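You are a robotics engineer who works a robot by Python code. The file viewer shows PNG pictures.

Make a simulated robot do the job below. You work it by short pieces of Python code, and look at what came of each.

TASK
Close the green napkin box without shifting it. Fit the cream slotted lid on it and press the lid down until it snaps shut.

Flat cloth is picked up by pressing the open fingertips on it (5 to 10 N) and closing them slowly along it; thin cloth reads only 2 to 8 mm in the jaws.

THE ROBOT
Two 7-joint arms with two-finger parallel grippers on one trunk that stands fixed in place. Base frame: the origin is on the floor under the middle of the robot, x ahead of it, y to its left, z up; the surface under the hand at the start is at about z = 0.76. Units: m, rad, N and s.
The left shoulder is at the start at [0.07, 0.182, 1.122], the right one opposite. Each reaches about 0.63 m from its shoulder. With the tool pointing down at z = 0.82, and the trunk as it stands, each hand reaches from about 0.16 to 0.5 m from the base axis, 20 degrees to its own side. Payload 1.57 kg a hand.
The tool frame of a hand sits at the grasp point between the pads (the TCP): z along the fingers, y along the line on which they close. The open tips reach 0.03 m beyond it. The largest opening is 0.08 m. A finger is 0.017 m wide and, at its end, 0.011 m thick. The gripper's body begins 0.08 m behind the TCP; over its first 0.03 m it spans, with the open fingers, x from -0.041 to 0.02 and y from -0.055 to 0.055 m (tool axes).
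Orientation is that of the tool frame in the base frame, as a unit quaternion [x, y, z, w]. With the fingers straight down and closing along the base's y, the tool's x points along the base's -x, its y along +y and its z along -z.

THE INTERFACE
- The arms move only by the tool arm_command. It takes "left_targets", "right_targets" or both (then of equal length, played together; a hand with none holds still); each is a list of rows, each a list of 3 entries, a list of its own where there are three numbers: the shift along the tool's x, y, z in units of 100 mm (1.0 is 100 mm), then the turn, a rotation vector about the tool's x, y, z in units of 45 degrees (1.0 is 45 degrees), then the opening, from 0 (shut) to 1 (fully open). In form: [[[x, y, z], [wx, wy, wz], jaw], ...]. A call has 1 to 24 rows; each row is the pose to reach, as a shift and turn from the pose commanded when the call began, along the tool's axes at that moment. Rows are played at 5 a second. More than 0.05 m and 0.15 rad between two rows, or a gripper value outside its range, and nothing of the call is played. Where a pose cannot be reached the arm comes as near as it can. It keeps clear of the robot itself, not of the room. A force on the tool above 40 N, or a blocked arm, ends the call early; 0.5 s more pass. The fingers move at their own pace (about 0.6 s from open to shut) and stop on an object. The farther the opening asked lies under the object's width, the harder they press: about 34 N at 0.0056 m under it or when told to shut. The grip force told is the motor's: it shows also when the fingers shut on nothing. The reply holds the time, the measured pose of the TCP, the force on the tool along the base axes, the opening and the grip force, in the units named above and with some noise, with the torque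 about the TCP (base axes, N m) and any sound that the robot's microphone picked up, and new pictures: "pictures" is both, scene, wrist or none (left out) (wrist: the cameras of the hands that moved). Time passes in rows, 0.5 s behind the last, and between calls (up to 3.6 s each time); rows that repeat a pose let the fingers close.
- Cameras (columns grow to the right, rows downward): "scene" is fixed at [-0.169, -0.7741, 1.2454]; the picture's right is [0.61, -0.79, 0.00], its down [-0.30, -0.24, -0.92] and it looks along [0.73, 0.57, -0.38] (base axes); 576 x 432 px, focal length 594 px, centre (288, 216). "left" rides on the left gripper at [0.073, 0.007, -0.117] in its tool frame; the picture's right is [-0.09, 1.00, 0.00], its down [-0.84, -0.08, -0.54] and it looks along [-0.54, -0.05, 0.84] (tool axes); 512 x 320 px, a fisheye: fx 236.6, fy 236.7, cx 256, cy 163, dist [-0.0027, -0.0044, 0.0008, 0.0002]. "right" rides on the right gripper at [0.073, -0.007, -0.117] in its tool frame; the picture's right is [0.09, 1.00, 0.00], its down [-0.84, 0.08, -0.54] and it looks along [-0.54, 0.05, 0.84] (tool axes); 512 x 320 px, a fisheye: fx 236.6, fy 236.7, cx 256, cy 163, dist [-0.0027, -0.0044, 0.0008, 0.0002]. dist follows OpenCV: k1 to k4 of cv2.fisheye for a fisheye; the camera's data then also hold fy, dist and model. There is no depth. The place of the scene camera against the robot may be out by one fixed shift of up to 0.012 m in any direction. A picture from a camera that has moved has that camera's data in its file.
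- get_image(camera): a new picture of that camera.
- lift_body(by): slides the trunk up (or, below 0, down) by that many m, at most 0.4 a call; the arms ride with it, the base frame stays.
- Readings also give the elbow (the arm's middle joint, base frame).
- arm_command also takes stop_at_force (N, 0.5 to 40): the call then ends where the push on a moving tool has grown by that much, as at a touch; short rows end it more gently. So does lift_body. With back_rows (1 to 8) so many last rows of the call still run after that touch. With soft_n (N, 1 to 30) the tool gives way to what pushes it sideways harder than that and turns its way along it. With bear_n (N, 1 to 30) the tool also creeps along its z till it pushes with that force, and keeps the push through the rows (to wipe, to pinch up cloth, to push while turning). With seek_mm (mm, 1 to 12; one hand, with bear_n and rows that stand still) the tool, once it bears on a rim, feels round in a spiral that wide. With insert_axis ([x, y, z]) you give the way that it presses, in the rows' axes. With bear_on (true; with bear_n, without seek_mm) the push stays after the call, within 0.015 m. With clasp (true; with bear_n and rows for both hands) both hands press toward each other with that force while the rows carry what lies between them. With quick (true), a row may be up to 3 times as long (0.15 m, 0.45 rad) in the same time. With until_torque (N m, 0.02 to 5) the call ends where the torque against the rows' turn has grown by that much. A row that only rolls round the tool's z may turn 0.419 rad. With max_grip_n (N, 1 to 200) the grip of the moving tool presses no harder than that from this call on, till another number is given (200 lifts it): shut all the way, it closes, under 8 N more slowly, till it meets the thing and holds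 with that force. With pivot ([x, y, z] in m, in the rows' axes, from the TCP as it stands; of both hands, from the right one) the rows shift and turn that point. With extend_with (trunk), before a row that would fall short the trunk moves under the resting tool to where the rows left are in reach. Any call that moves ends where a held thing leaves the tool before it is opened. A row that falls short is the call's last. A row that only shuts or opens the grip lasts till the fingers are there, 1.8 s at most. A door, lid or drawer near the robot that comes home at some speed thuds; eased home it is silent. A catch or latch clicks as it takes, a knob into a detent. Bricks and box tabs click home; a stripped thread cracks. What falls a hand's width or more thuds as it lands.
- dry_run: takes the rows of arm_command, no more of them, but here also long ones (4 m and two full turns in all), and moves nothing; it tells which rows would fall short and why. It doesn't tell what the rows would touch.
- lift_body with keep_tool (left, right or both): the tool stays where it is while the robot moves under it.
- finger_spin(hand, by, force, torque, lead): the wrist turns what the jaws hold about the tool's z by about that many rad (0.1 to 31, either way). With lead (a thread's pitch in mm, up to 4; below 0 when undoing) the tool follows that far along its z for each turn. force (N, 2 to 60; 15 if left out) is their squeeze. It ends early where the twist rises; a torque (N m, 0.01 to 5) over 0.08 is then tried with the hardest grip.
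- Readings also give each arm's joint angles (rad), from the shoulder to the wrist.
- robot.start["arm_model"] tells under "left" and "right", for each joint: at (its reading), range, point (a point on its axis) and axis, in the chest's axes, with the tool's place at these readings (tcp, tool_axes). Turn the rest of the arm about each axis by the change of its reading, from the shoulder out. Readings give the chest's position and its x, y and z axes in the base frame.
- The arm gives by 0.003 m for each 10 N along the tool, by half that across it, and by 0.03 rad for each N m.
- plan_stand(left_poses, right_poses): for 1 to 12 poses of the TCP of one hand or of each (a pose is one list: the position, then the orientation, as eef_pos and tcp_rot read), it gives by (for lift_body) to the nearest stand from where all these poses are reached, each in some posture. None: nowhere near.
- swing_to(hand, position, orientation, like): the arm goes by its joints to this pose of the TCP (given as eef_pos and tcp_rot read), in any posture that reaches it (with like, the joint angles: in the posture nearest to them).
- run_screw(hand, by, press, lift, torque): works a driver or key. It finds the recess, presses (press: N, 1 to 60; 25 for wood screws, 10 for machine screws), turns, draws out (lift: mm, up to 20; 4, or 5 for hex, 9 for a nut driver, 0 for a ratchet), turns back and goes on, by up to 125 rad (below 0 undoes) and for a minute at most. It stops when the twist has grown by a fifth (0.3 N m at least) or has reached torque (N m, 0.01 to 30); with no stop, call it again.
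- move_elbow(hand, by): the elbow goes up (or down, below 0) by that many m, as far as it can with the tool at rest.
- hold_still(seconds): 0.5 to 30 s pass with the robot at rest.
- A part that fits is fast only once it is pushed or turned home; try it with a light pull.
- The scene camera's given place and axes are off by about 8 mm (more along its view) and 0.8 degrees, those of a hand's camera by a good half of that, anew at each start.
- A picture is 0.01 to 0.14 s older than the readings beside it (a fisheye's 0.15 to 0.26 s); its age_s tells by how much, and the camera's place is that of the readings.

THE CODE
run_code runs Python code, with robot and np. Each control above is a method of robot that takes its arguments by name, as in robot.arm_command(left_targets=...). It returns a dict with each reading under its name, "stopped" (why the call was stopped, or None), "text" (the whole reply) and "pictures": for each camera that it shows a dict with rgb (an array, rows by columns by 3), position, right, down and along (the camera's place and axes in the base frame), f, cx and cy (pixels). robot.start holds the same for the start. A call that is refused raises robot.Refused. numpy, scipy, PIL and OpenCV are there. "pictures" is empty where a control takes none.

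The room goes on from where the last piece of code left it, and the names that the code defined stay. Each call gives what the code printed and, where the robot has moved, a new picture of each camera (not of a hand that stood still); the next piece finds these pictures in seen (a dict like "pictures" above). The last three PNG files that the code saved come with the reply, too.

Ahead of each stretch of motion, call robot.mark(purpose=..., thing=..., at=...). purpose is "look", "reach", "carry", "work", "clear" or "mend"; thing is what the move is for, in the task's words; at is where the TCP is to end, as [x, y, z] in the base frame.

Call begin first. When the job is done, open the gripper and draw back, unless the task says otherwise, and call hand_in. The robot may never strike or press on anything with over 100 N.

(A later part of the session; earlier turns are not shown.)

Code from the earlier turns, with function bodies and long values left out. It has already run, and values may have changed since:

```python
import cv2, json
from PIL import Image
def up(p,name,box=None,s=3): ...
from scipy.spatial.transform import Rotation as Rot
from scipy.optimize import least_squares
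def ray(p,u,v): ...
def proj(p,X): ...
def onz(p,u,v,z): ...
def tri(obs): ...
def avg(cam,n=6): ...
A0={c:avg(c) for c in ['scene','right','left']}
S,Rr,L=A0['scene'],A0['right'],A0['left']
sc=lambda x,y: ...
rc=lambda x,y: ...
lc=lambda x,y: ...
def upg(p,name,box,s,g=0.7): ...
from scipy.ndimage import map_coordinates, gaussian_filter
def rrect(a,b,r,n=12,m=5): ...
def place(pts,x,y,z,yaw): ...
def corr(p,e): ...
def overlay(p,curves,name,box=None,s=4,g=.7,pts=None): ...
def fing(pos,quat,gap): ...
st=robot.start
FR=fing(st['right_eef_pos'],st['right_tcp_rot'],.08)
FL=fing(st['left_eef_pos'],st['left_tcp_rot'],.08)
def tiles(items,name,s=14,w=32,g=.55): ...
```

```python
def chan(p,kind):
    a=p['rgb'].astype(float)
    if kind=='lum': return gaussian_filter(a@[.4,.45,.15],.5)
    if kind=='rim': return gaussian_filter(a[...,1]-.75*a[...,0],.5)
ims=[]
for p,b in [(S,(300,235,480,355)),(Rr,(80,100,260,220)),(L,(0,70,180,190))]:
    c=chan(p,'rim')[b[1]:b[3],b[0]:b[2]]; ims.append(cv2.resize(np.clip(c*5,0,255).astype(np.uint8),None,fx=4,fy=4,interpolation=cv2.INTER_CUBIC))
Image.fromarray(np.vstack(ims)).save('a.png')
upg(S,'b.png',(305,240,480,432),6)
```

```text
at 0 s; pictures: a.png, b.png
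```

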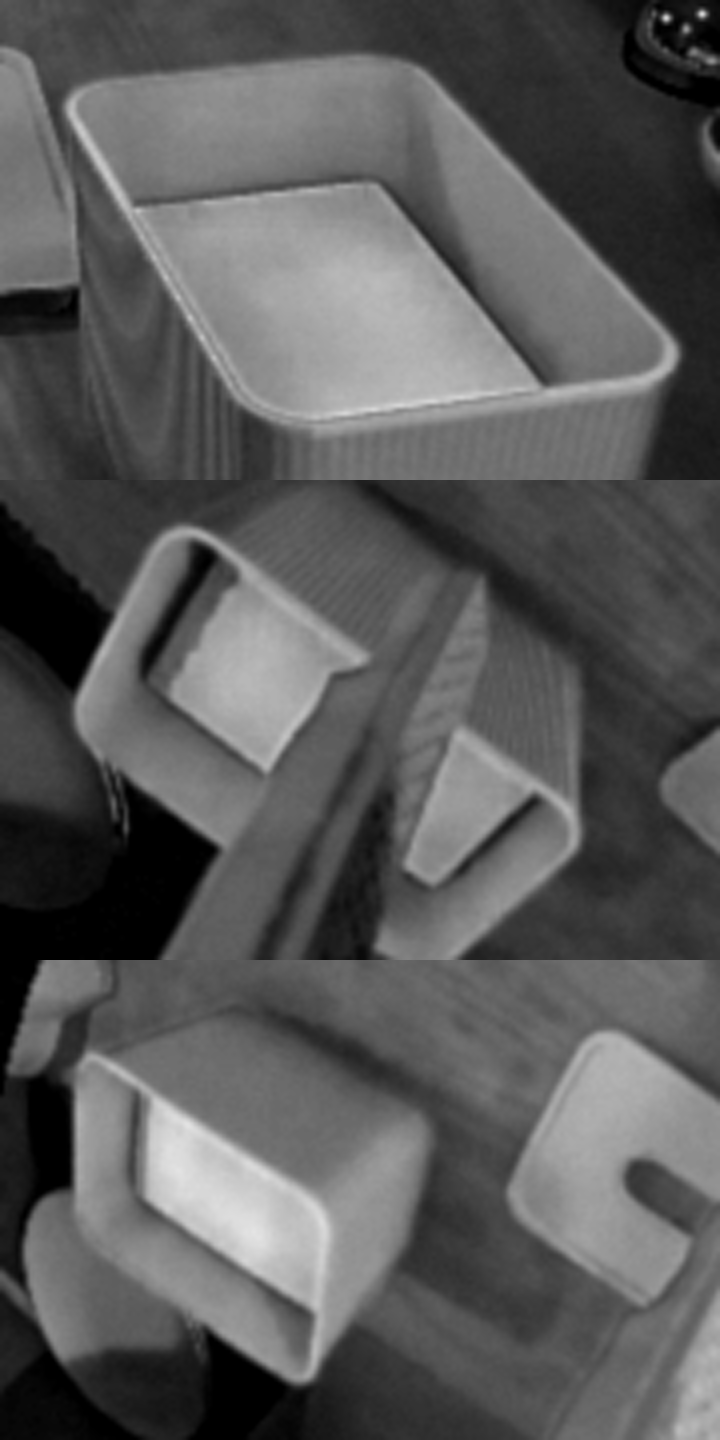

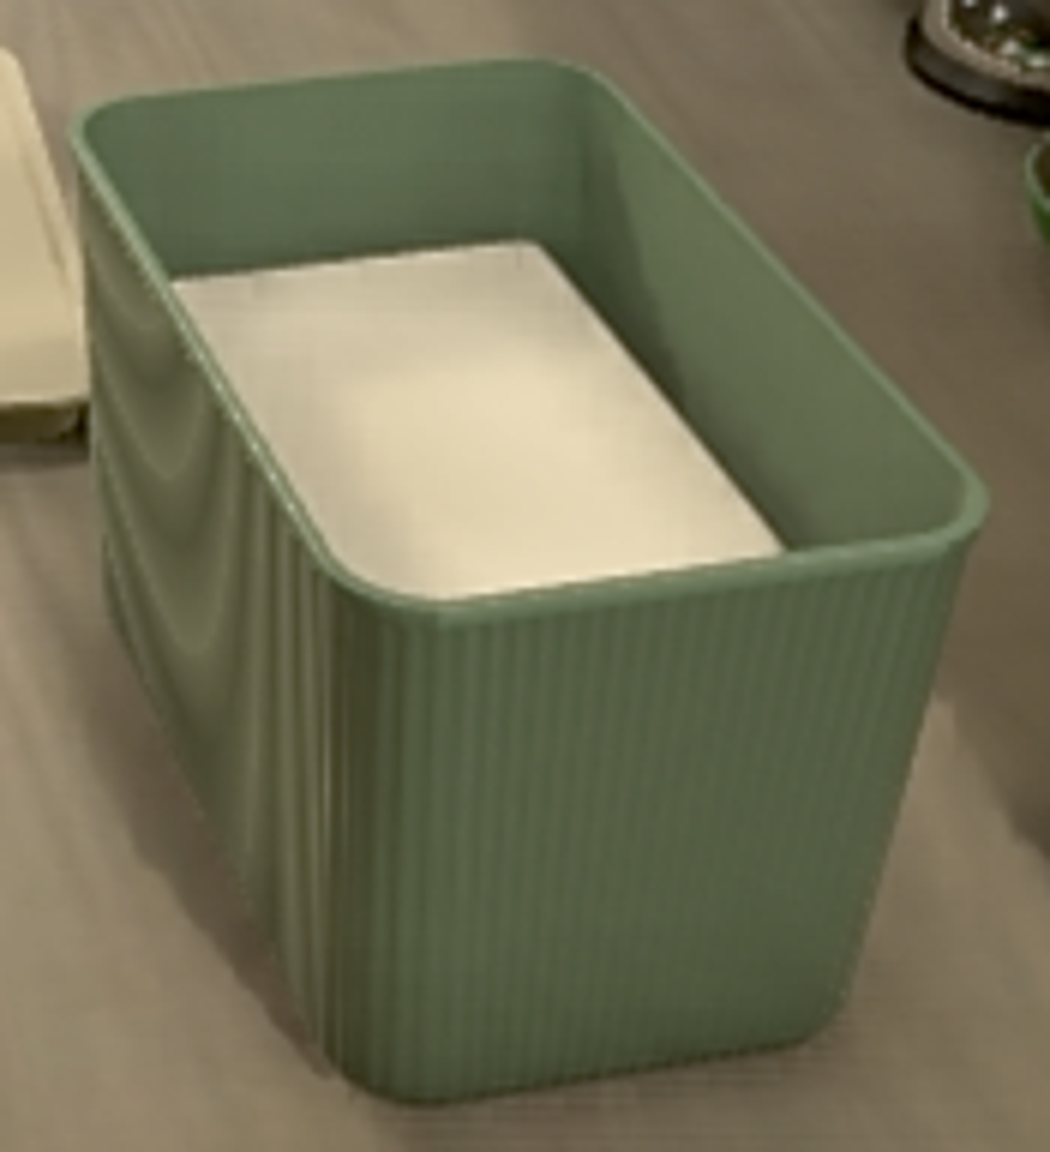

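```python
def sdf(P,a,b,r):
    q=np.abs(P)-[a-r,b-r]
    return np.linalg.norm(np.maximum(q,0),axis=1)+np.minimum(np.max(q,1),0)-r
def rays(p,uv):
    x=(uv[:,0]-p['cx'])/p['f']; y=(uv[:,1]-p['cy'])/p.get('fy',p['f'])
    if p.get('model')=='fisheye':
        rd=np.hypot(x,y); th=rd; k=p['dist']
        for _ in range(4): th=rd/(1+k[0]*th**2+k[1]*th**4+k[2]*th**6+k[3]*th**8)
        d=np.c_[x/rd*np.sin(th),y/rd*np.sin(th),np.cos(th)]
    else: d=np.c_[x,y,np.ones(len(x))]
    d=d@np.array([p['right'],p['down'],p['along']])
    return d/np.linalg.norm(d,axis=1)[:,None]
def Tz(x,y,z,yaw): return np.array([x,y,z]),Rot.from_euler('z',yaw).as_matrix()
def edge_res(p,uv,T,shape,off=0):
    o,R=T
    def f(uv):
        d=rays(p,uv)@R; c=(p['position']-o)@R; t=-c[2]/d[:,2]
        return sdf(c[:2]+d[:,:2]*t[:,None],*shape),t
    s,t=f(uv); g=np.hypot(f(uv+[.05,0])[0]-s,f(uv+[0,.05])[0]-s)/.05
    return s/g-off*p['f']/t
def curve(T,shape,n=12,m=5):
    P,N=rrect(*shape,n,m); return T[0]+np.c_[P,0*P[:,0]]@T[1].T, np.c_[N,0*N[:,0]]@T[1].T
def fmask(p):
    a=gaussian_filter(p['rgb'].astype(float),(1,1,0)); m=(a[...,2]>a[...,0]*.98)&(a.sum(2)>40)
    if 'extra' in p: m|=p['extra']
    return cv2.dilate(m.astype(np.uint8),np.ones((9,9),np.uint8))>0
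def find_edges(p,T,shape,kind,sign,w=3,thr=4,n=20,m=4,sel=None,off=0):
    X,N=curve(T,shape,n,m); c=chan(p,kind); M=fmask(p); out=[]
    uv=proj(p,X); tg=proj(p,X+1e-4*np.cross(T[1][:,2],N))-uv; nn=proj(p,X+1e-4*N)-uv
    for i in range(len(X)):
        if sel and not sel(X[i],N[i]): continue
        t=tg[i]/np.linalg.norm(tg[i]); d=np.array([-t[1],t[0]]); d*=np.sign(d@nn[i])
        u=uv[i]+d*off*p['f']/np.linalg.norm(X[i]-p['position'])
        if not(6<u[0]<c.shape[1]-6 and 6<u[1]<c.shape[0]-6) or M[int(u[1]),int(u[0])]: continue
        s=np.arange(-w-.5,w+.51,.1); pr=0
        for k in (-1,0,1):
            q=u+s[:,None]*d+k*t*.7; pr=pr+map_coordinates(c,[q[:,1],q[:,0]],order=1)/3
        g=gaussian_filter(sign*(pr[10:]-pr[:-10]),3); j=np.argmax(g)
        if g[j]>thr and 1<j<len(g)-2: out.append(u+s[j+5]*d)
    return np.array(out).reshape(-1,2)
def pose(r,h): return np.array(r[h+'_eef_pos']),Rot.from_quat(r[h+'_tcp_rot']).as_matrix()
TR,TL=pose(st,'right'),pose(st,'left')
FO=[('right',Rr,TR,1,-1,200.5,122.2),('right',Rr,TR,-1,-1,201.5,143),('right',Rr,TR,1,1,320.2,132.1),('right',Rr,TR,-1,1,315.3,152.5),
('left',L,TL,1,-1,192.8,127.1),('left',L,TL,-1,-1,197.7,147.5),('left',L,TL,1,1,313.8,116.5),('left',L,TL,-1,1,313.2,137.3),
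('right',Rr,TL,-1,1,477.8,253),('right',Rr,TL,1,-1,452.8,253.5),
('scene',S,TR,1,1,174.5,178.3),('scene',S,TR,-1,1,185.3,175.),('scene',S,TR,1,-1,228.8,195.3),('scene',S,TL,-1,1,110.8,93.2),('scene',S,TL,1,-1,136.5,102.3)]
FO=[f+(.08,) for f in FO]
par=dict(scene=np.zeros(6),right=np.zeros(6),left=np.zeros(6),fin=np.array([.0075,0,.03]),
 lid=np.array([.471,-.241,.78,.76]),box=np.array([.381,-.487,.885,.89]),ls=np.array([.102,.064,.017]),bs=np.array([.098,.06,.016]),ss=np.array([.04,.015]))
def solve(par,fun,keys,loss='soft_l1'):
    x0=np.concatenate([par[k] for k in keys])
    def un(x):
        q=dict(par);i=0
        for k in keys: q[k]=x[i:i+len(par[k])]; i+=len(par[k])
        return q
    r=least_squares(lambda x:fun(un(x)),x0,x_scale=.001,diff_step=None)
    cov=np.linalg.pinv(r.jac.T@r.jac)
    return un(r.x),{k:v for k,v in un(np.sqrt(np.diag(cov))).items() if k in keys},r
rob=lambda r,c=1.:np.sign(r)*c*np.sqrt(np.log1p((r/c)**2))
def base_res(q):
    o=[q['scene']/[.009,.009,.011,.01,.01,.01],q['right']/[.003,.003,.004,.006,.006,.006],q['left']/[.003,.003,.004,.006,.006,.006],(q['fin']-[.008,0,.03])/[.001,.0005,.001]]
    for c,p,T,sx,sy,u,v,g in FO:
        X=T[0]+T[1]@[sx*q['fin'][0],sy*(g/2+q['fin'][1]),q['fin'][2]]
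        o.append((proj(corr(p,q[c]),X)[0]-[u,v])/.6)
    return o
CO=[('lid',-1,1,[sc(88,332),rc(843,252),lc(602,112)]),('lid',-1,-1,[rc(660,385),lc(510,278)]),('lid',1,1,[sc(78,98),lc(908,325)]),('lid',1,-1,[sc(358,88),rc(868,578),lc(792,468)]),
('box',-1,1,[sc(605,455),rc(180,133),lc(92,140)]),('box',-1,-1,[sc(1003,402),rc(82,320),lc(85,305)]),('box',1,1,[sc(414,134),rc(573,428),lc(322,285)]),('box',1,-1,[sc(740,102),rc(425,566),lc(305,460)])]
nm=lambda p:'scene' if p is S else 'right' if p is Rr else 'left'
def f0(q):
    o=base_res(q)
    for k,sx,sy,ob in CO:
        a,b,r=q[k[0]+'s']; T=Tz(*q[k]); X=T[0]+T[1]@[sx*(a-.005),sy*(b-.005),0]
        for p,u,v in ob:o.append((proj(corr(p,q[nm(p)]),X)[0]-[u,v])/1.)
    return np.concatenate(o)
par,sd,r=solve(par,f0,['scene','right','left','fin','lid','box','ls','bs'])
par['ls'][2]=.017;par['bs'][2]=.016;par['tube']=np.array([.002]);par['sdz']=np.array([0.])
print(par,r.cost)
def geo(q,k):
    if k=='lid': return Tz(*q['lid']),q['ls'],0
    if k=='slot': return Tz(*(q['lid']+[0,0,q['sdz'][0],0])),(q['ss'][0],q['ss'][1],q['ss'][1]*.999),0
    if k=='boxo': return Tz(*q['box']),q['bs'],q['tube'][0]
    if k=='boxi': return Tz(*q['box']),q['bs'],-q['tube'][0]
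spec=dict(lid=('lum',-1,10),slot=('lum',1,10),boxo=('rim',-1,2),boxi=('lum',-1,22))
def collect(c,p,q,ks,w=3):
    out=[]
    for k in ks:
        T,sh,off=geo(q,k); kind,sg,thr=spec[k]
        uv=find_edges(corr(p,q[c]),T,sh,kind,sg,w,thr,n=(5 if k=='slot' else 16),off=off)
        if len(uv): out.append((c,p,k,np.unique(np.round(uv,2),axis=0)))
    return out
def f1(q):
    o=base_res(q)+[q['sdz']/.002]
    for c,p,k,uv in EO: o.append(rob(edge_res(corr(p,q[c]),uv,*geo(q,k))/.7))
    return np.concatenate(o)
KEYS=['scene','right','left','fin','lid','box','ls','bs','ss','tube','sdz']
for w in (4,2.5):
    EO=sum([collect(c,A0[c],par,spec,w) for c in A0],[])
    par,sd,r=solve(par,f1,KEYS)
for k in KEYS: print(k,par[k],sd[k])
print(r.cost,np.round(r.fun[:51],1))
def show(c,p,name,box,s,ks=('lid','slot','boxo')):
    overlay(corr(p,par[c]),[curve(*geo(par,k)[:2])[0] for k in ks],name,box,s,pts=np.vstack([np.zeros((1,2))]+[e[3] for e in EO if e[1] is p]))
show('scene',S,'a.png',(220,235,480,360),5);show('right',Rr,'b.png',(80,80,360,240),5);show('left',L,'c.png',(0,60,260,200),5)
```

```text
{'scene': array([ 0.0041,  0.0093, -0.0024, -0.0057, -0.0089, -0.0076]), 'right': array([-0.003 ,  0.0005,  0.0019, -0.0006, -0.0013,  0.0051]), 'left': array([ 0.0034,  0.0023,  0.0059, -0.0041, -0.0029,  0.0032]), 'fin': array([0.008 , 0.0007, 0.0297]), 'lid': array([ 0.4778, -0.2413,  0.7769,  0.7769]), 'box': array([ 0.3842, -0.4902,  0.8827,  0.8926]), 'ls': array([0.1013, 0.0648, 0.017 ]), 'bs': array([0.097, 0.061, 0.016]), 'ss': array([0.04 , 0.015]), 'tube': array([0.002]), 'sdz': array([0.])} 22.365283459075016
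scene [ 0.0038  0.0079 -0.0078 -0.0087 -0.0076 -0.0051] [0.0014 0.0013 0.0029 0.0015 0.0022 0.0023]
right [-0.0029  0.0006  0.0022  0.0004 -0.0022  0.005 ] [0.0005 0.0007 0.0011 0.0023 0.0027 0.0015]
left [ 0.0023  0.0026  0.0056 -0.0026  0.0037  0.0051] [0.0004 0.0007 0.0012 0.0026 0.0022 0.0014]
fin [0.008  0.0008 0.0297] [0.0002 0.0002 0.0009]
lid [ 0.4804 -0.2405  0.7733  0.7814] [0.001  0.0008 0.0015 0.0032]
box [ 0.385  -0.49    0.8828  0.8953] [0.0008 0.0011 0.0013 0.0028]
ls [0.1033 0.0659 0.0216] [0.0003 0.0003 0.0011]
bs [0.0997 0.0634 0.021 ] [0.0004 0.0003 0.0009]
ss [0.0482 0.0138] [0.0004 0.0003]
tube [0.0002] [0.0001]
sdz [-0.0055] [0.0004]
71.17670604196189 [ 0.4  0.9 -0.7 -0.9 -0.8 -0.5 -1.   0.2  0.6  0.1 -0.4  0.8  0.8  0.9
  1.4 -0.4  0.6  0.9  0.   1.6 -0.3  0.2  0.3 -0.4  0.6  0.  -0.5  0.4
 -1.1  0.5 -0.   0.4 -0.2 -0.5 -0.2 -0.2  0.6  0.1  0.6  0.3  0.8  0.3
  0.5  0.3 -0.3  0.1 -0.1 -0.3 -0.1  0.3  0.3]
at 0 s; pictures: a.png, b.png, c.png
```

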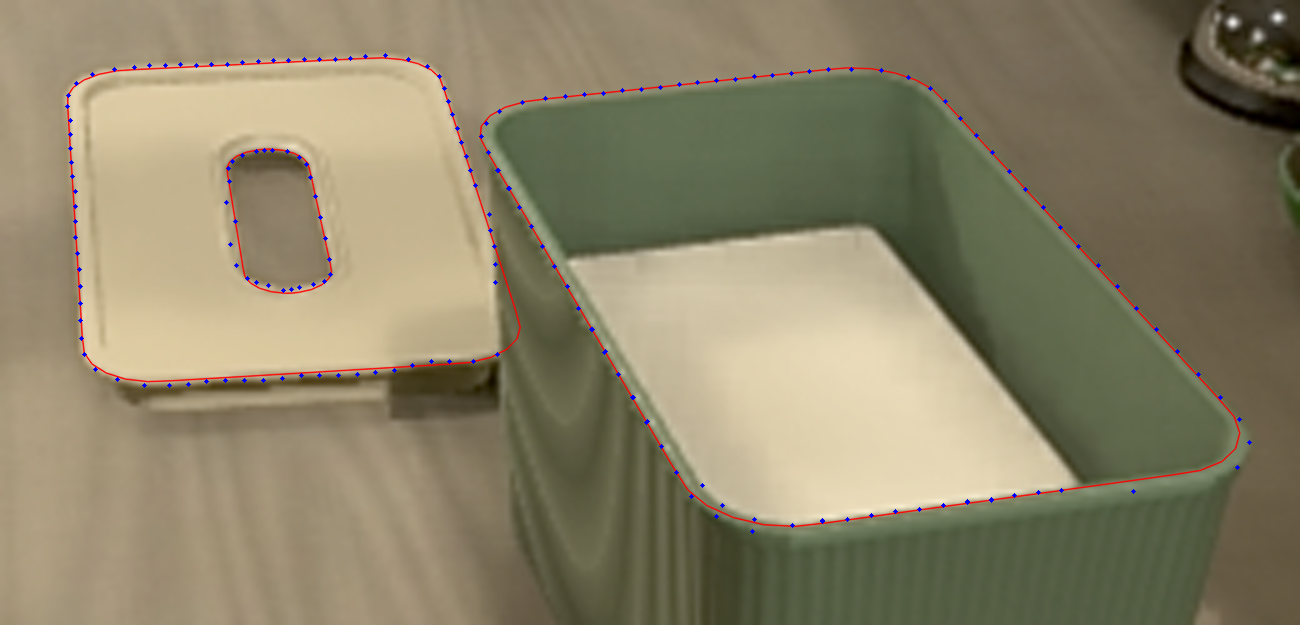

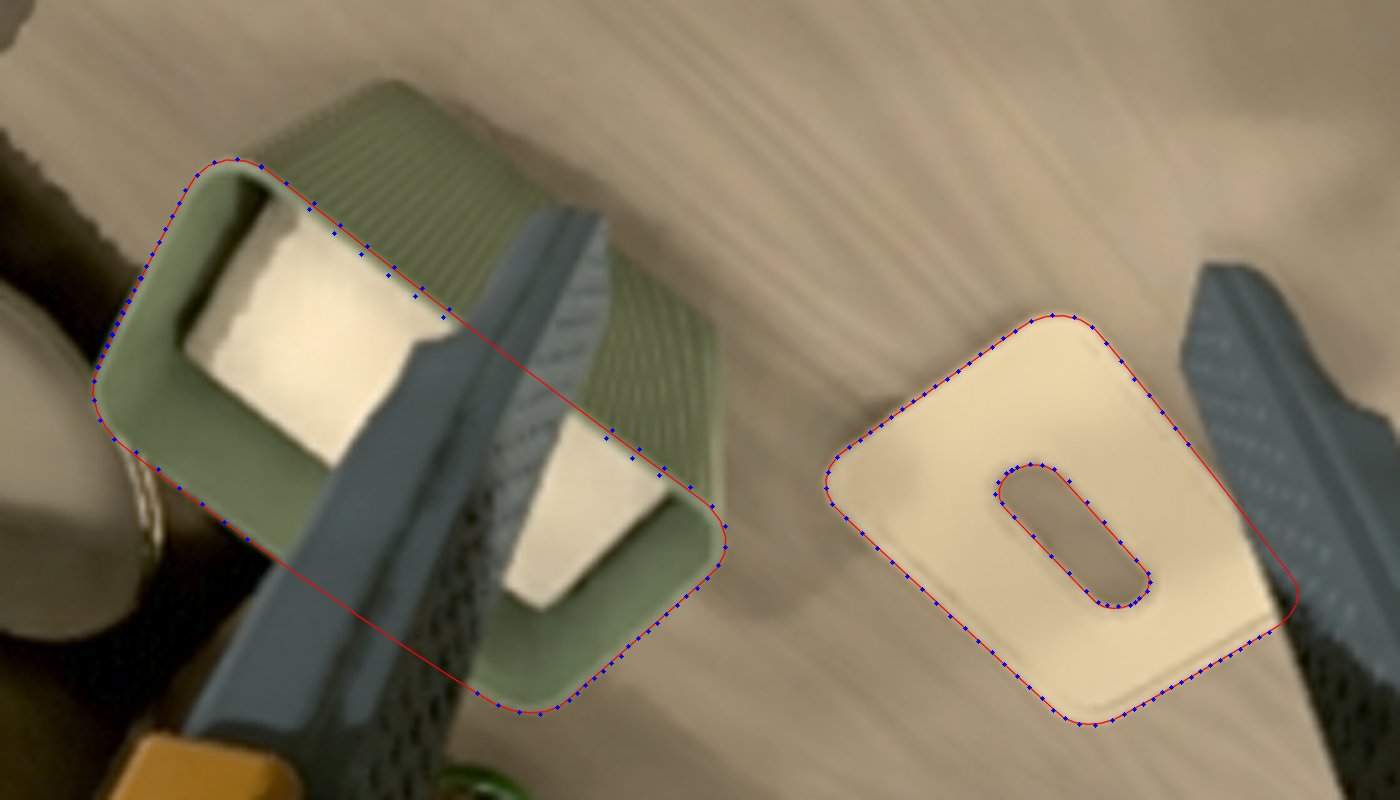

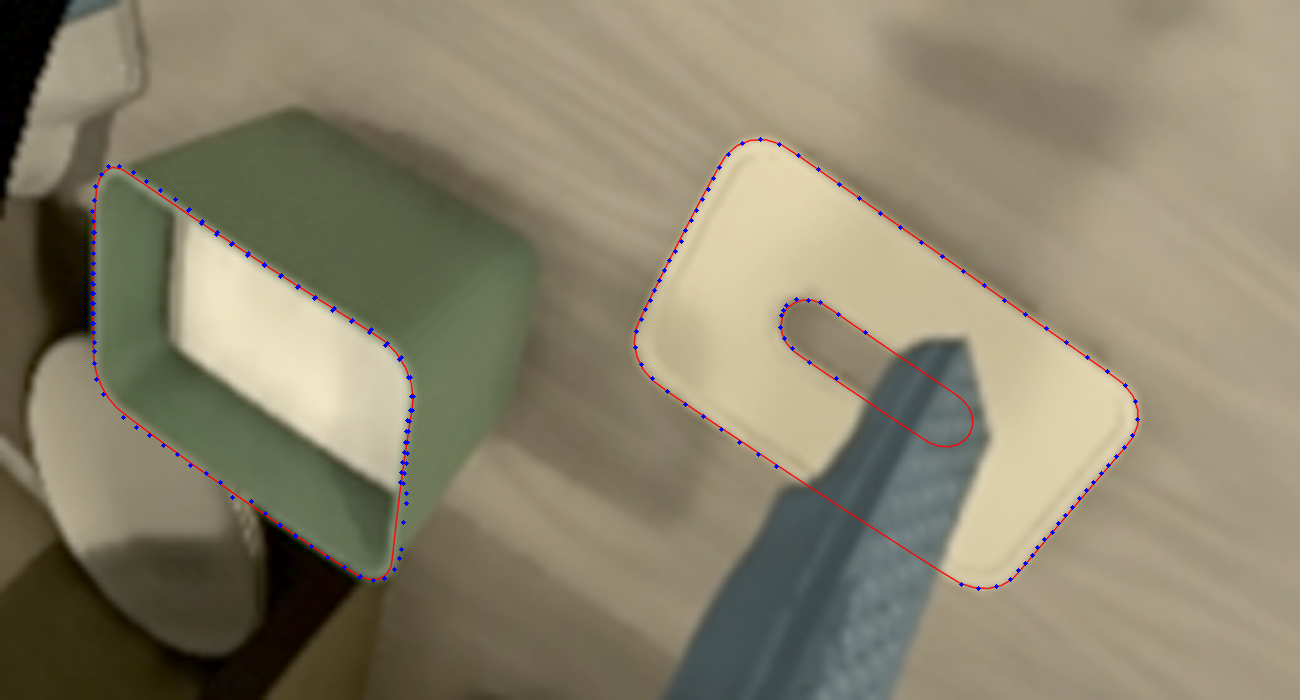

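```python
_collect=collect
def collect(c,p,q,ks,w=3):
    out=[]; lum=chan(p,'lum'); br=cv2.dilate((lum>125).astype(np.uint8),np.ones((9,9),np.uint8))>0
    for c,p,k,uv in _collect(c,p,q,ks,w):
        if k=='boxo': uv=uv[~br[uv[:,1].round().astype(int),uv[:,0].round().astype(int)]]
        if k=='lid' and p is S: uv=uv[~((uv[:,0]>316)&(uv[:,1]>275))]
        if len(uv): out.append((c,p,k,uv))
    return out
par['tube']=np.array([.0018]);par['bs'][:2]-=.0015
for w in (3,2.5):
    EO=sum([collect(c,A0[c],par,spec,w) for c in A0],[])
    par,sd,r=solve(par,f1,KEYS)
for k in KEYS: print(k,par[k],sd[k])
Sc=corr(S,par['scene']);Rc=corr(Rr,par['right']);Lc=corr(L,par['left'])
Tb=Tz(*par['box']);Tl=Tz(*par['lid'])
for z in (.755,.76,.765):
    print(z,'box bottom',[(onz(Sc,u,v,z)-Tb[0])@Tb[1] for u,v in [(380,423),(430,415.5),(338,375)]],'skirt',(onz(Sc,270,315.8,z)-Tl[0])@Tl[1])
print('panel',onz(Sc,492,343,.76),onz(Sc,500,352,.76),'table edge',onz(Sc,70,430,.76),onz(Sc,162,140,.76))
for z in (1.1,1.15):print('shelf',onz(Sc,321,6,z),onz(Sc,575,106,z))
def Rdown(yaw,tiltvec=(0,0,0)): return (Rot.from_rotvec(tiltvec)*Rot.from_euler('z',yaw)*Rot.from_quat([0,1,0,0])).as_matrix()
Q=lambda R:Rot.from_matrix(R).as_quat().tolist()
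g1=Tl[0]+Tl[1]@[0,.04,.02]; g2=Tb[0]+Tb[1]@[0,.04,.025]
for nme,pp,R in [('grasp',g1,Rdown(par['lid'][3])),('above',g1+[0,0,.16],Rdown(par['lid'][3])),('place',g2,Rdown(par['box'][3])),('place+',g2+[0,0,.04],Rdown(par['box'][3])),('centre',Tb[0]+[0,0,.03],Rdown(par['box'][3]))]:
    print(nme,pp,robot.plan_stand(right_poses=[pp.tolist()+Q(R)])['text'])
show('scene',S,'a.png',(220,235,480,360),5)
```

```text
scene [ 0.0043  0.0072 -0.0078 -0.0096 -0.0081 -0.0058] [0.0014 0.0013 0.0031 0.0016 0.0022 0.0024]
right [-0.0028  0.0006  0.002   0.0008 -0.0028  0.0053] [0.0005 0.0007 0.0011 0.0024 0.0028 0.0015]
left [ 0.0024  0.0026  0.0055 -0.0023  0.0035  0.0048] [0.0004 0.0007 0.0012 0.0027 0.0023 0.0015]
fin [0.008  0.0008 0.0297] [0.0002 0.0002 0.0009]
lid [ 0.4804 -0.2406  0.7731  0.7821] [0.0011 0.0008 0.0015 0.0032]
box [ 0.3849 -0.4903  0.8828  0.8951] [0.0008 0.0011 0.0014 0.0032]
ls [0.1034 0.0659 0.0216] [0.0004 0.0003 0.0011]
bs [0.0997 0.0634 0.0213] [0.0004 0.0003 0.001 ]
ss [0.0482 0.0139] [0.0004 0.0003]
tube [0.0003] [0.0001]
sdz [-0.0054] [0.0004]
0.755 box bottom [array([-0.0829,  0.0291, -0.1278]), array([-0.0843, -0.0323, -0.1278]), array([ 0.0103,  0.0503, -0.1278])] skirt [-0.0917  0.0161 -0.0181]
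0.76 box bottom [array([-0.088 ,  0.0314, -0.1228]), array([-0.0894, -0.0294, -0.1228]), array([ 0.0042,  0.0524, -0.1228])] skirt [-0.0994  0.0167 -0.0131]
0.765 box bottom [array([-0.0931,  0.0337, -0.1178]), array([-0.0945, -0.0265, -0.1178]), array([-0.0018,  0.0545, -0.1178])] skirt [-0.1072  0.0173 -0.0081]
panel [ 0.536  -0.5818  0.76  ] [ 0.5225 -0.5979  0.76  ] table edge [ 0.0802 -0.2733  0.76  ] [0.9234 0.5537 0.76  ]
shelf [1.6231 0.4886 1.1   ] [ 0.514  -0.6335  1.1   ]
shelf [0.9891 0.0399 1.15  ] [ 0.2712 -0.6864  1.15  ]
grasp [ 0.4522 -0.2122  0.7931] by: -0.1
above [ 0.4522 -0.2122  0.9531] by: 0.0
place [ 0.3537 -0.4653  0.9078] by: 0.0
place+ [ 0.3537 -0.4653  0.9478] by: None
centre [ 0.3849 -0.4903  0.9128] by: None
at 0 s; pictures: scene, a.png
```

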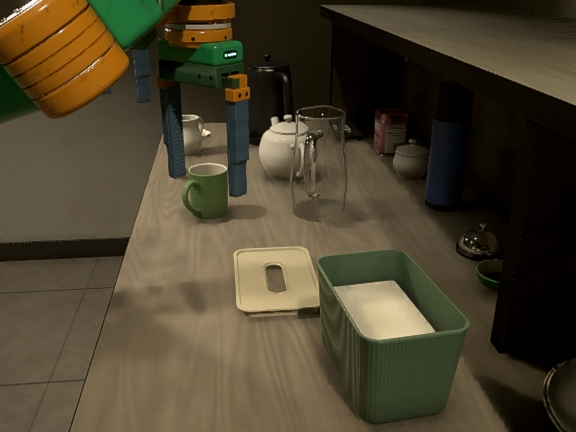

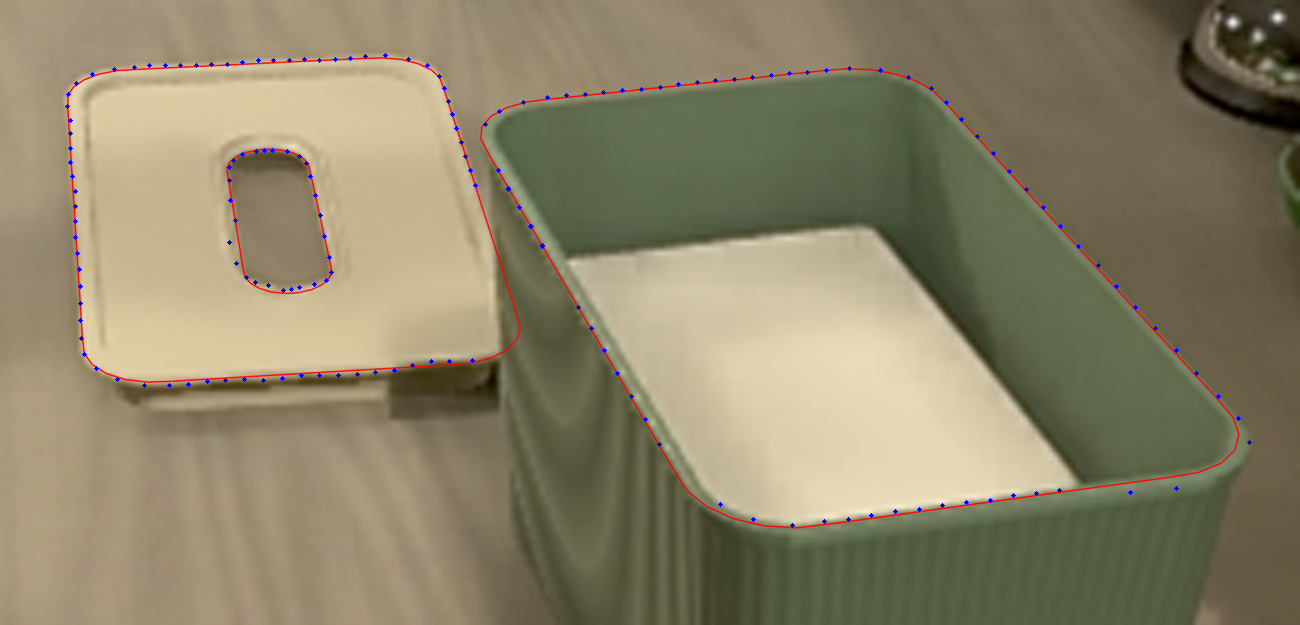

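```python
AM=st['arm_model']['right']; q0=np.array(AM['at']); lim=np.array(AM['range']); PT=np.array(AM['point']);AX=np.array(AM['axis'])
CH=np.array(st['chest position']);CA=np.array(st['chest axes']).T
def rodr(a,t):
    K=np.array([[0,-a[2],a[1]],[a[2],0,-a[0]],[-a[1],a[0],0]]);return np.eye(3)+np.sin(t)*K+(1-np.cos(t))*K@K
def fk(q,dz=0,allp=False):
    R=np.eye(3);t=np.zeros(3);ps=[]
    for i in range(7):
        ps.append(R@PT[i]+t)
        Ri=rodr(AX[i]/np.linalg.norm(AX[i]),q[i]-q0[i]); t=t+R@(PT[i]-Ri@PT[i]); R=R@Ri
    p=CH+[0,0,dz]+CA@(R@AM['tcp']+t);Rt=CA@R@np.array(AM['tool_axes']).T
    return (p,Rt,CH+[0,0,dz]+np.array(ps)@CA.T) if allp else (p,Rt)
print(fk(q0,0,True))
for e in (.035,.2,.3,.4,.5,.7):
    q=q0.copy();q[3]=e;ps=fk(q,0,True)[2];print(e,np.linalg.norm(ps[5]-ps[1]))
def ik(p,R,dz=0,qi=None,m=.05):
    qi=q0 if qi is None else qi
    def f(q):
        a,b=fk(q,dz);return np.r_[(a-p)*1000,Rot.from_matrix(b@R.T).as_rotvec()*200,(q-qi)*.1]
    r=least_squares(f,np.clip(qi,lim[:,0]+m+1e-3,lim[:,1]-m-1e-3),bounds=(lim[:,0]+m,lim[:,1]-m));return r.x,np.linalg.norm(r.fun[:6])
for dz in (0,-.05,-.1):
  for nme,pp,R in [('grasp',g1,Rdown(par['lid'][3])),('above',g1+[0,0,.16],Rdown(par['lid'][3])),('place',g2,Rdown(par['box'][3])),('place+',g2+[0,0,.03],Rdown(par['box'][3])),('centre',Tb[0]+[0,0,.03],Rdown(par['box'][3]))]:
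    print(dz,nme,*ik(pp,R,dz),np.linalg.norm(pp-.21*R[:,2]-fk(q0,dz,True)[2][1]))
cmd=[TR[0].copy(),TR[1].copy()]
def rows(poses,base=None):
    p0,R0=base or cmd
    return [[(R0.T@(p-p0)*10).tolist(),(Rot.from_matrix(R0.T@R).as_rotvec()/(np.pi/4)).tolist(),float(j)] for p,R,j in poses]
Rl,Rb=Rdown(par['lid'][3]),Rdown(par['box'][3])
print(robot.dry_run(right_targets=rows([(g1+[0,0,.06],Rl,.85),(g1,Rl,.85),(g1+[0,0,.14],Rl,.85),(g2+[0,0,.03],Rb,.85),(g2+[0,0,.02],Rb,.85),(g2+[0,0,.01],Rb,.85),(g2,Rb,.85)]))['text'])
```

```text
(array([ 0.24  , -0.3412,  1.0532]), array([[-1.    , -0.0011,  0.0007],
       [-0.0011,  1.    , -0.0017],
       [-0.0007, -0.0017, -1.    ]]), array([[ 0.0699, -0.1291,  1.1221],
       [ 0.0699, -0.1814,  1.1221],
       [ 0.0612, -0.2445,  1.1374],
       [ 0.0604, -0.3919,  1.1836],
       [ 0.121 , -0.3892,  1.2151],
       [ 0.2398, -0.3409,  1.2632],
       [ 0.2399, -0.341 ,  1.2082]]))
0.035 0.42072037541426444
0.2 0.42237672496883405
0.3 0.4219843477574672
0.4 0.4205388894833008
0.5 0.41804397910115515
0.7 0.40993348432090315
0 grasp [ 1.0535  0.425  -0.9996  0.8443  1.0044 -1.4946 -0.4772] 0.0005014733859899441 0.4015542245422096
0 above [-1.1019  2.5156  0.9294  1.2725  2.0356 -1.3102 -0.3049] 16.680256633070925 0.3857250299375525
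0 place [ 1.1166  1.1078 -0.7066  0.8464  1.1164 -1.7632 -1.2876] 0.000698784210471955 0.4014257763897666
0 place+ [ 1.2389  1.1048 -0.7304  0.8341  1.0817 -1.8541 -1.2996] 0.000741976188345776 0.4022300469158742
0 centre [ 1.4345  0.809  -0.2808  0.2127  0.3781 -1.6279 -1.6299] 12.931575029578392 0.44118417372804536
-0.05 grasp [ 1.127   0.4904 -0.9723  1.0058  1.0417 -1.6568 -0.4084] 0.0003852726535003758 0.3896811790847645
-0.05 above [-1.1019  2.5156  1.1413  1.1723  1.9641 -1.5376 -0.3129] 15.199484107346146 0.3941946534461404
-0.05 place [ 1.3355  1.0926 -0.7587  0.8059  1.0522 -1.9095 -1.3169] 0.0007973593000839754 0.4040048453956454
-0.05 place+ [ 1.5387  1.0725 -0.9197  0.7281  1.0689 -1.9571 -1.3445] 0.0009071285776947206 0.4084926826700558
-0.05 centre [ 1.604   0.8158 -0.4265  0.2127  0.4101 -1.7349 -1.6266] 14.968104247466295 0.44409541351057724
-0.1 grasp [-1.1019  2.5156  0.7004  1.4111  2.0768 -1.0118 -0.2841] 28.483145950615118 0.38400136382321526
-0.1 above [-1.1019  2.5156  1.3696  1.0964  1.8644 -1.7376 -0.3146] 21.03239240681194 0.4086502794452975
-0.1 place [-0.8512  2.2151  0.4135  0.6436  2.2388 -1.6013 -1.4125] 0.0010438941548064481 0.4126707843501789
-0.1 place+ [ 1.939   0.9287 -1.3792  0.3965  1.193  -1.9571 -1.4799] 0.0019101655832288143 0.420646565358629
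-0.1 centre [-1.1019  2.3839  0.0155  0.2275  2.806  -1.6152 -1.6316] 20.98687598193084 0.45254612743251166
right hand would fall short: row 1, 2, 3 (row 1: joint 1, 2 at its end (1 is at the shoulder); short by 0.045 m and 0.105 rad; another posture of the arm reaches the last pose; with extend_with the robot looks for a place from which the rows are in reach)
at 0 s; pictures: scene
```

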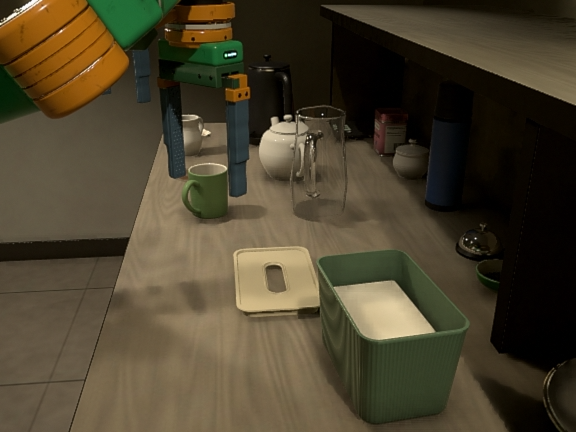

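```python
qg=np.array([1.0535,0.425,-0.9996,0.8443,1.0044,-1.4946,-0.4772])
pre=g1+[0,0,.075]
for qi in (qg,qg+[-.2,-.1,.4,0,-.4,0,0]):
    qp,e=ik(pre,Rl,0,qi);print(qp,e)
    for t in np.linspace(0,1,9):
        p,R,ps=fk(q0+(qp-q0)*t,0,True);print(round(t,2),p,R[:,2],'box frame',(p-Tb[0])@Tb[1],'elbow',ps[3])
print('jug',onz(Sc,320,210,.76),'mug',onz(Sc,208,213,.76))
for h in (.075,.04,.02,.01,0): print(h,robot.plan_stand(right_poses=[(g1+[0,0,h]).tolist()+Q(Rl)])['text'])
```

```text
[ 1.1745  0.5064 -0.9586  1.0494  1.0626 -1.7303 -0.3878] 4.514371831350473e-05
0.0 [ 0.24   -0.3412  1.0532] [ 0.0007 -0.0017 -1.    ] box frame [0.0258 0.2063 0.1703] elbow [ 0.0604 -0.3919  1.1836]
0.12 [ 0.2695 -0.3478  1.028 ] [ 0.052   0.1051 -0.9931] box frame [0.0391 0.1792 0.1452] elbow [ 0.077  -0.3989  1.1509]
0.25 [ 0.2994 -0.3472  0.9987] [ 0.0763  0.1861 -0.9796] box frame [0.0582 0.1563 0.1159] elbow [ 0.0989 -0.399   1.1208]
0.38 [ 0.329  -0.338   0.9676] [ 0.0756  0.2395 -0.968 ] box frame [0.0839 0.1389 0.0848] elbow [ 0.125  -0.3922  1.095 ]
0.5 [ 0.3575 -0.3204  0.9372] [ 0.0556  0.2626 -0.9633] box frame [0.1154 0.1276 0.0543] elbow [ 0.1536 -0.3788  1.0747]
0.62 [ 0.3841 -0.2963  0.91  ] [ 0.0252  0.2518 -0.9675] box frame [0.1509 0.122  0.0272] elbow [ 0.1831 -0.3592  1.0606]
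0.75 [ 0.4083 -0.2683  0.8884] [-0.0037  0.2041 -0.979 ] box frame [0.1879 0.1206 0.0055] elbow [ 0.2117 -0.3342  1.0531]
0.88 [ 0.4307 -0.2395  0.8738] [-0.0169  0.1189 -0.9928] box frame [ 0.2244  0.1212 -0.009 ] elbow [ 0.2377 -0.3045  1.052 ]
1.0 [ 0.4522 -0.2122  0.8681] [-0. -0. -1.] box frame [ 0.2591  0.1214 -0.0147] elbow [ 0.2593 -0.2713  1.0568]
[ 1.0366  0.376  -0.5692  1.0495  0.7109 -1.8813 -0.514 ] 4.044549913901015e-05
0.0 [ 0.24   -0.3412  1.0532] [ 0.0007 -0.0017 -1.    ] box frame [0.0258 0.2063 0.1703] elbow [ 0.0604 -0.3919  1.1836]
0.12 [ 0.2735 -0.3536  1.0315] [ 0.0766  0.0717 -0.9945] box frame [0.0371 0.1724 0.1487] elbow [ 0.079  -0.3991  1.1488]
0.25 [ 0.3061 -0.3588  1.0048] [ 0.1201  0.1285 -0.9844] box frame [0.0533 0.1437 0.122 ] elbow [ 0.1023 -0.3985  1.1162]
0.38 [ 0.3376 -0.3548  0.9748] [ 0.1333  0.168  -0.9768] box frame [0.0762 0.1217 0.0919] elbow [ 0.129  -0.39    1.0874]
0.5 [ 0.3672 -0.3406  0.9441] [ 0.1209  0.1881 -0.9747] box frame [0.1058 0.1075 0.0613] elbow [ 0.1577 -0.374   1.0638]
0.62 [ 0.3941 -0.317   0.9158] [ 0.0902  0.1852 -0.9786] box frame [0.141  0.1012 0.0329] elbow [ 0.1867 -0.3511  1.0462]
0.75 [ 0.4174 -0.2859  0.8924] [ 0.0512  0.1548 -0.9866] box frame [0.1799 0.1025 0.0095] elbow [ 0.2143 -0.3221  1.0352]
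0.88 [ 0.4367 -0.25    0.876 ] [ 0.0164  0.0932 -0.9955] box frame [ 0.2199  0.1098 -0.0068] elbow [ 0.2387 -0.2881  1.0308]
1.0 [ 0.4522 -0.2122  0.8681] [-0. -0. -1.] box frame [ 0.2591  0.1214 -0.0147] elbow [ 0.2582 -0.2503  1.0326]
jug [ 0.7767 -0.1199  0.76  ] mug [0.6177 0.0532 0.76  ]
0.075 by: 0.0
0.04 by: -0.1
0.02 by: -0.1
0.01 by: -0.1
0 by: -0.1
at 0 s; pictures: scene
```

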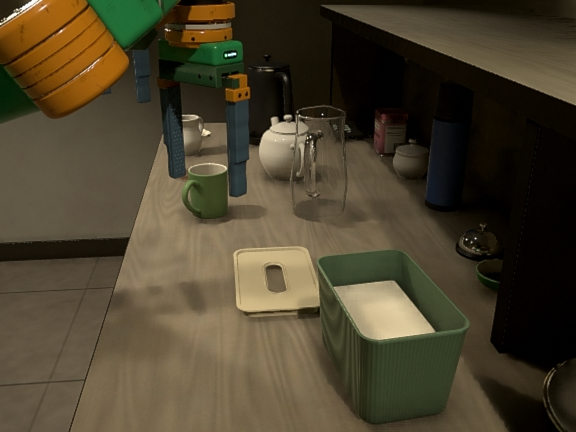

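```python
pre=g1+[0,0,.075]
qp,e=ik(pre,Rl,0,qg)
robot.mark(purpose='reach',thing='cream slotted lid',at=pre.tolist())
r1=robot.swing_to(hand='right',position=pre.tolist(),orientation=Q(Rl),like=qp.tolist())
print(r1['text'])
```

```text
t: 2.5
left_eef_pos: [0.355, -0.0609, 1.0892]
left_tcp_rot: [0.0, 1.0, 0.002, -0.001]
left_wrist_force: [-0.2, 0.3, 1.0]
left_torque: [0.01, 0.01, 0.0]
left_finger_gap: 0.0798
left_finger_force: 0.1
left_joint angles: [2.157, -0.309, -1.627, 0.658, -1.033, 1.862, -2.11]
left_elbow: [0.2392, 0.0926, 1.2328]
right_eef_pos: [0.4523, -0.2145, 0.8684]
right_tcp_rot: [-0.38, 0.925, 0.001, 0.0]
right_wrist_force: [0.6, -0.7, -0.5]
right_torque: [0.02, 0.02, -0.03]
right_finger_gap: 0.08
right_finger_force: 0.0
right_joint angles: [1.155, 0.506, -0.918, 1.073, 1.038, -1.752, -0.384]
right_elbow: [0.2591, -0.2705, 1.0517]
trunk travel left (down, up): [-0.759, 0.181]
chest position: [0.0038, -0.0014, 1.121]
chest axes: [[1.0, 0.0, -0.003], [0.0, 1.0, 0.0018], [0.003, -0.0018, 1.0]]
at 2 s; pictures: scene, right
```

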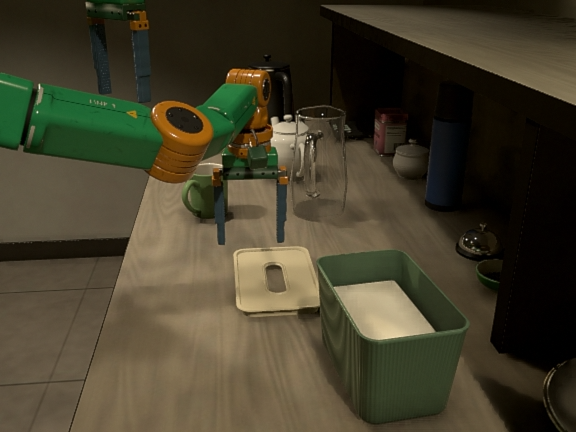

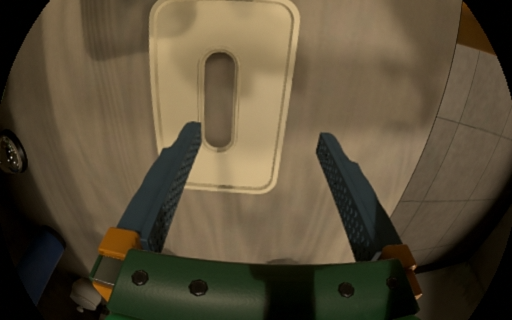

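```python
A1={c:avg(c) for c in ['scene','right']}
print(robot.get_image(camera='right').keys())
print({k:A1['right'][k] for k in ['position','right','down','along']})
show('right',A1['right'],'a.png',(120,0,360,210),5,('lid','slot'))
upg(A1['right'],'b.png',(130,0,320,210),6)
tiles([(A1['scene'],(204,224)),(A1['scene'],(264,220)),(A1['scene'],(88,72))],'c.png')
T1=pose(r1,'right')
cmd=[pre.copy(),Rl.copy()]
print(robot.dry_run(right_targets=rows([(g1+[0,0,.04],Rl,.85),(g1,Rl,.85),(g1+[0,0,.14],Rl,.85),(g2+[0,0,.04],Rb,.85),(g2+[0,0,.03],Rb,.85),(g2+[0,0,.02],Rb,.85),(g2+[0,0,.01],Rb,.85),(g2,Rb,.85)]))['text'])
```

```text
dict_keys(['stopped', 'text', 'taken', 'pictures'])
{'position': array([ 0.4079, -0.2717,  0.9839]), 'right': array([-0.7657,  0.6432,  0.0051]), 'down': array([0.5418, 0.6408, 0.5439]), 'along': array([ 0.3465,  0.4192, -0.8392])}
every row is in reach
at 2 s; pictures: scene, a.png, b.png, c.png
```

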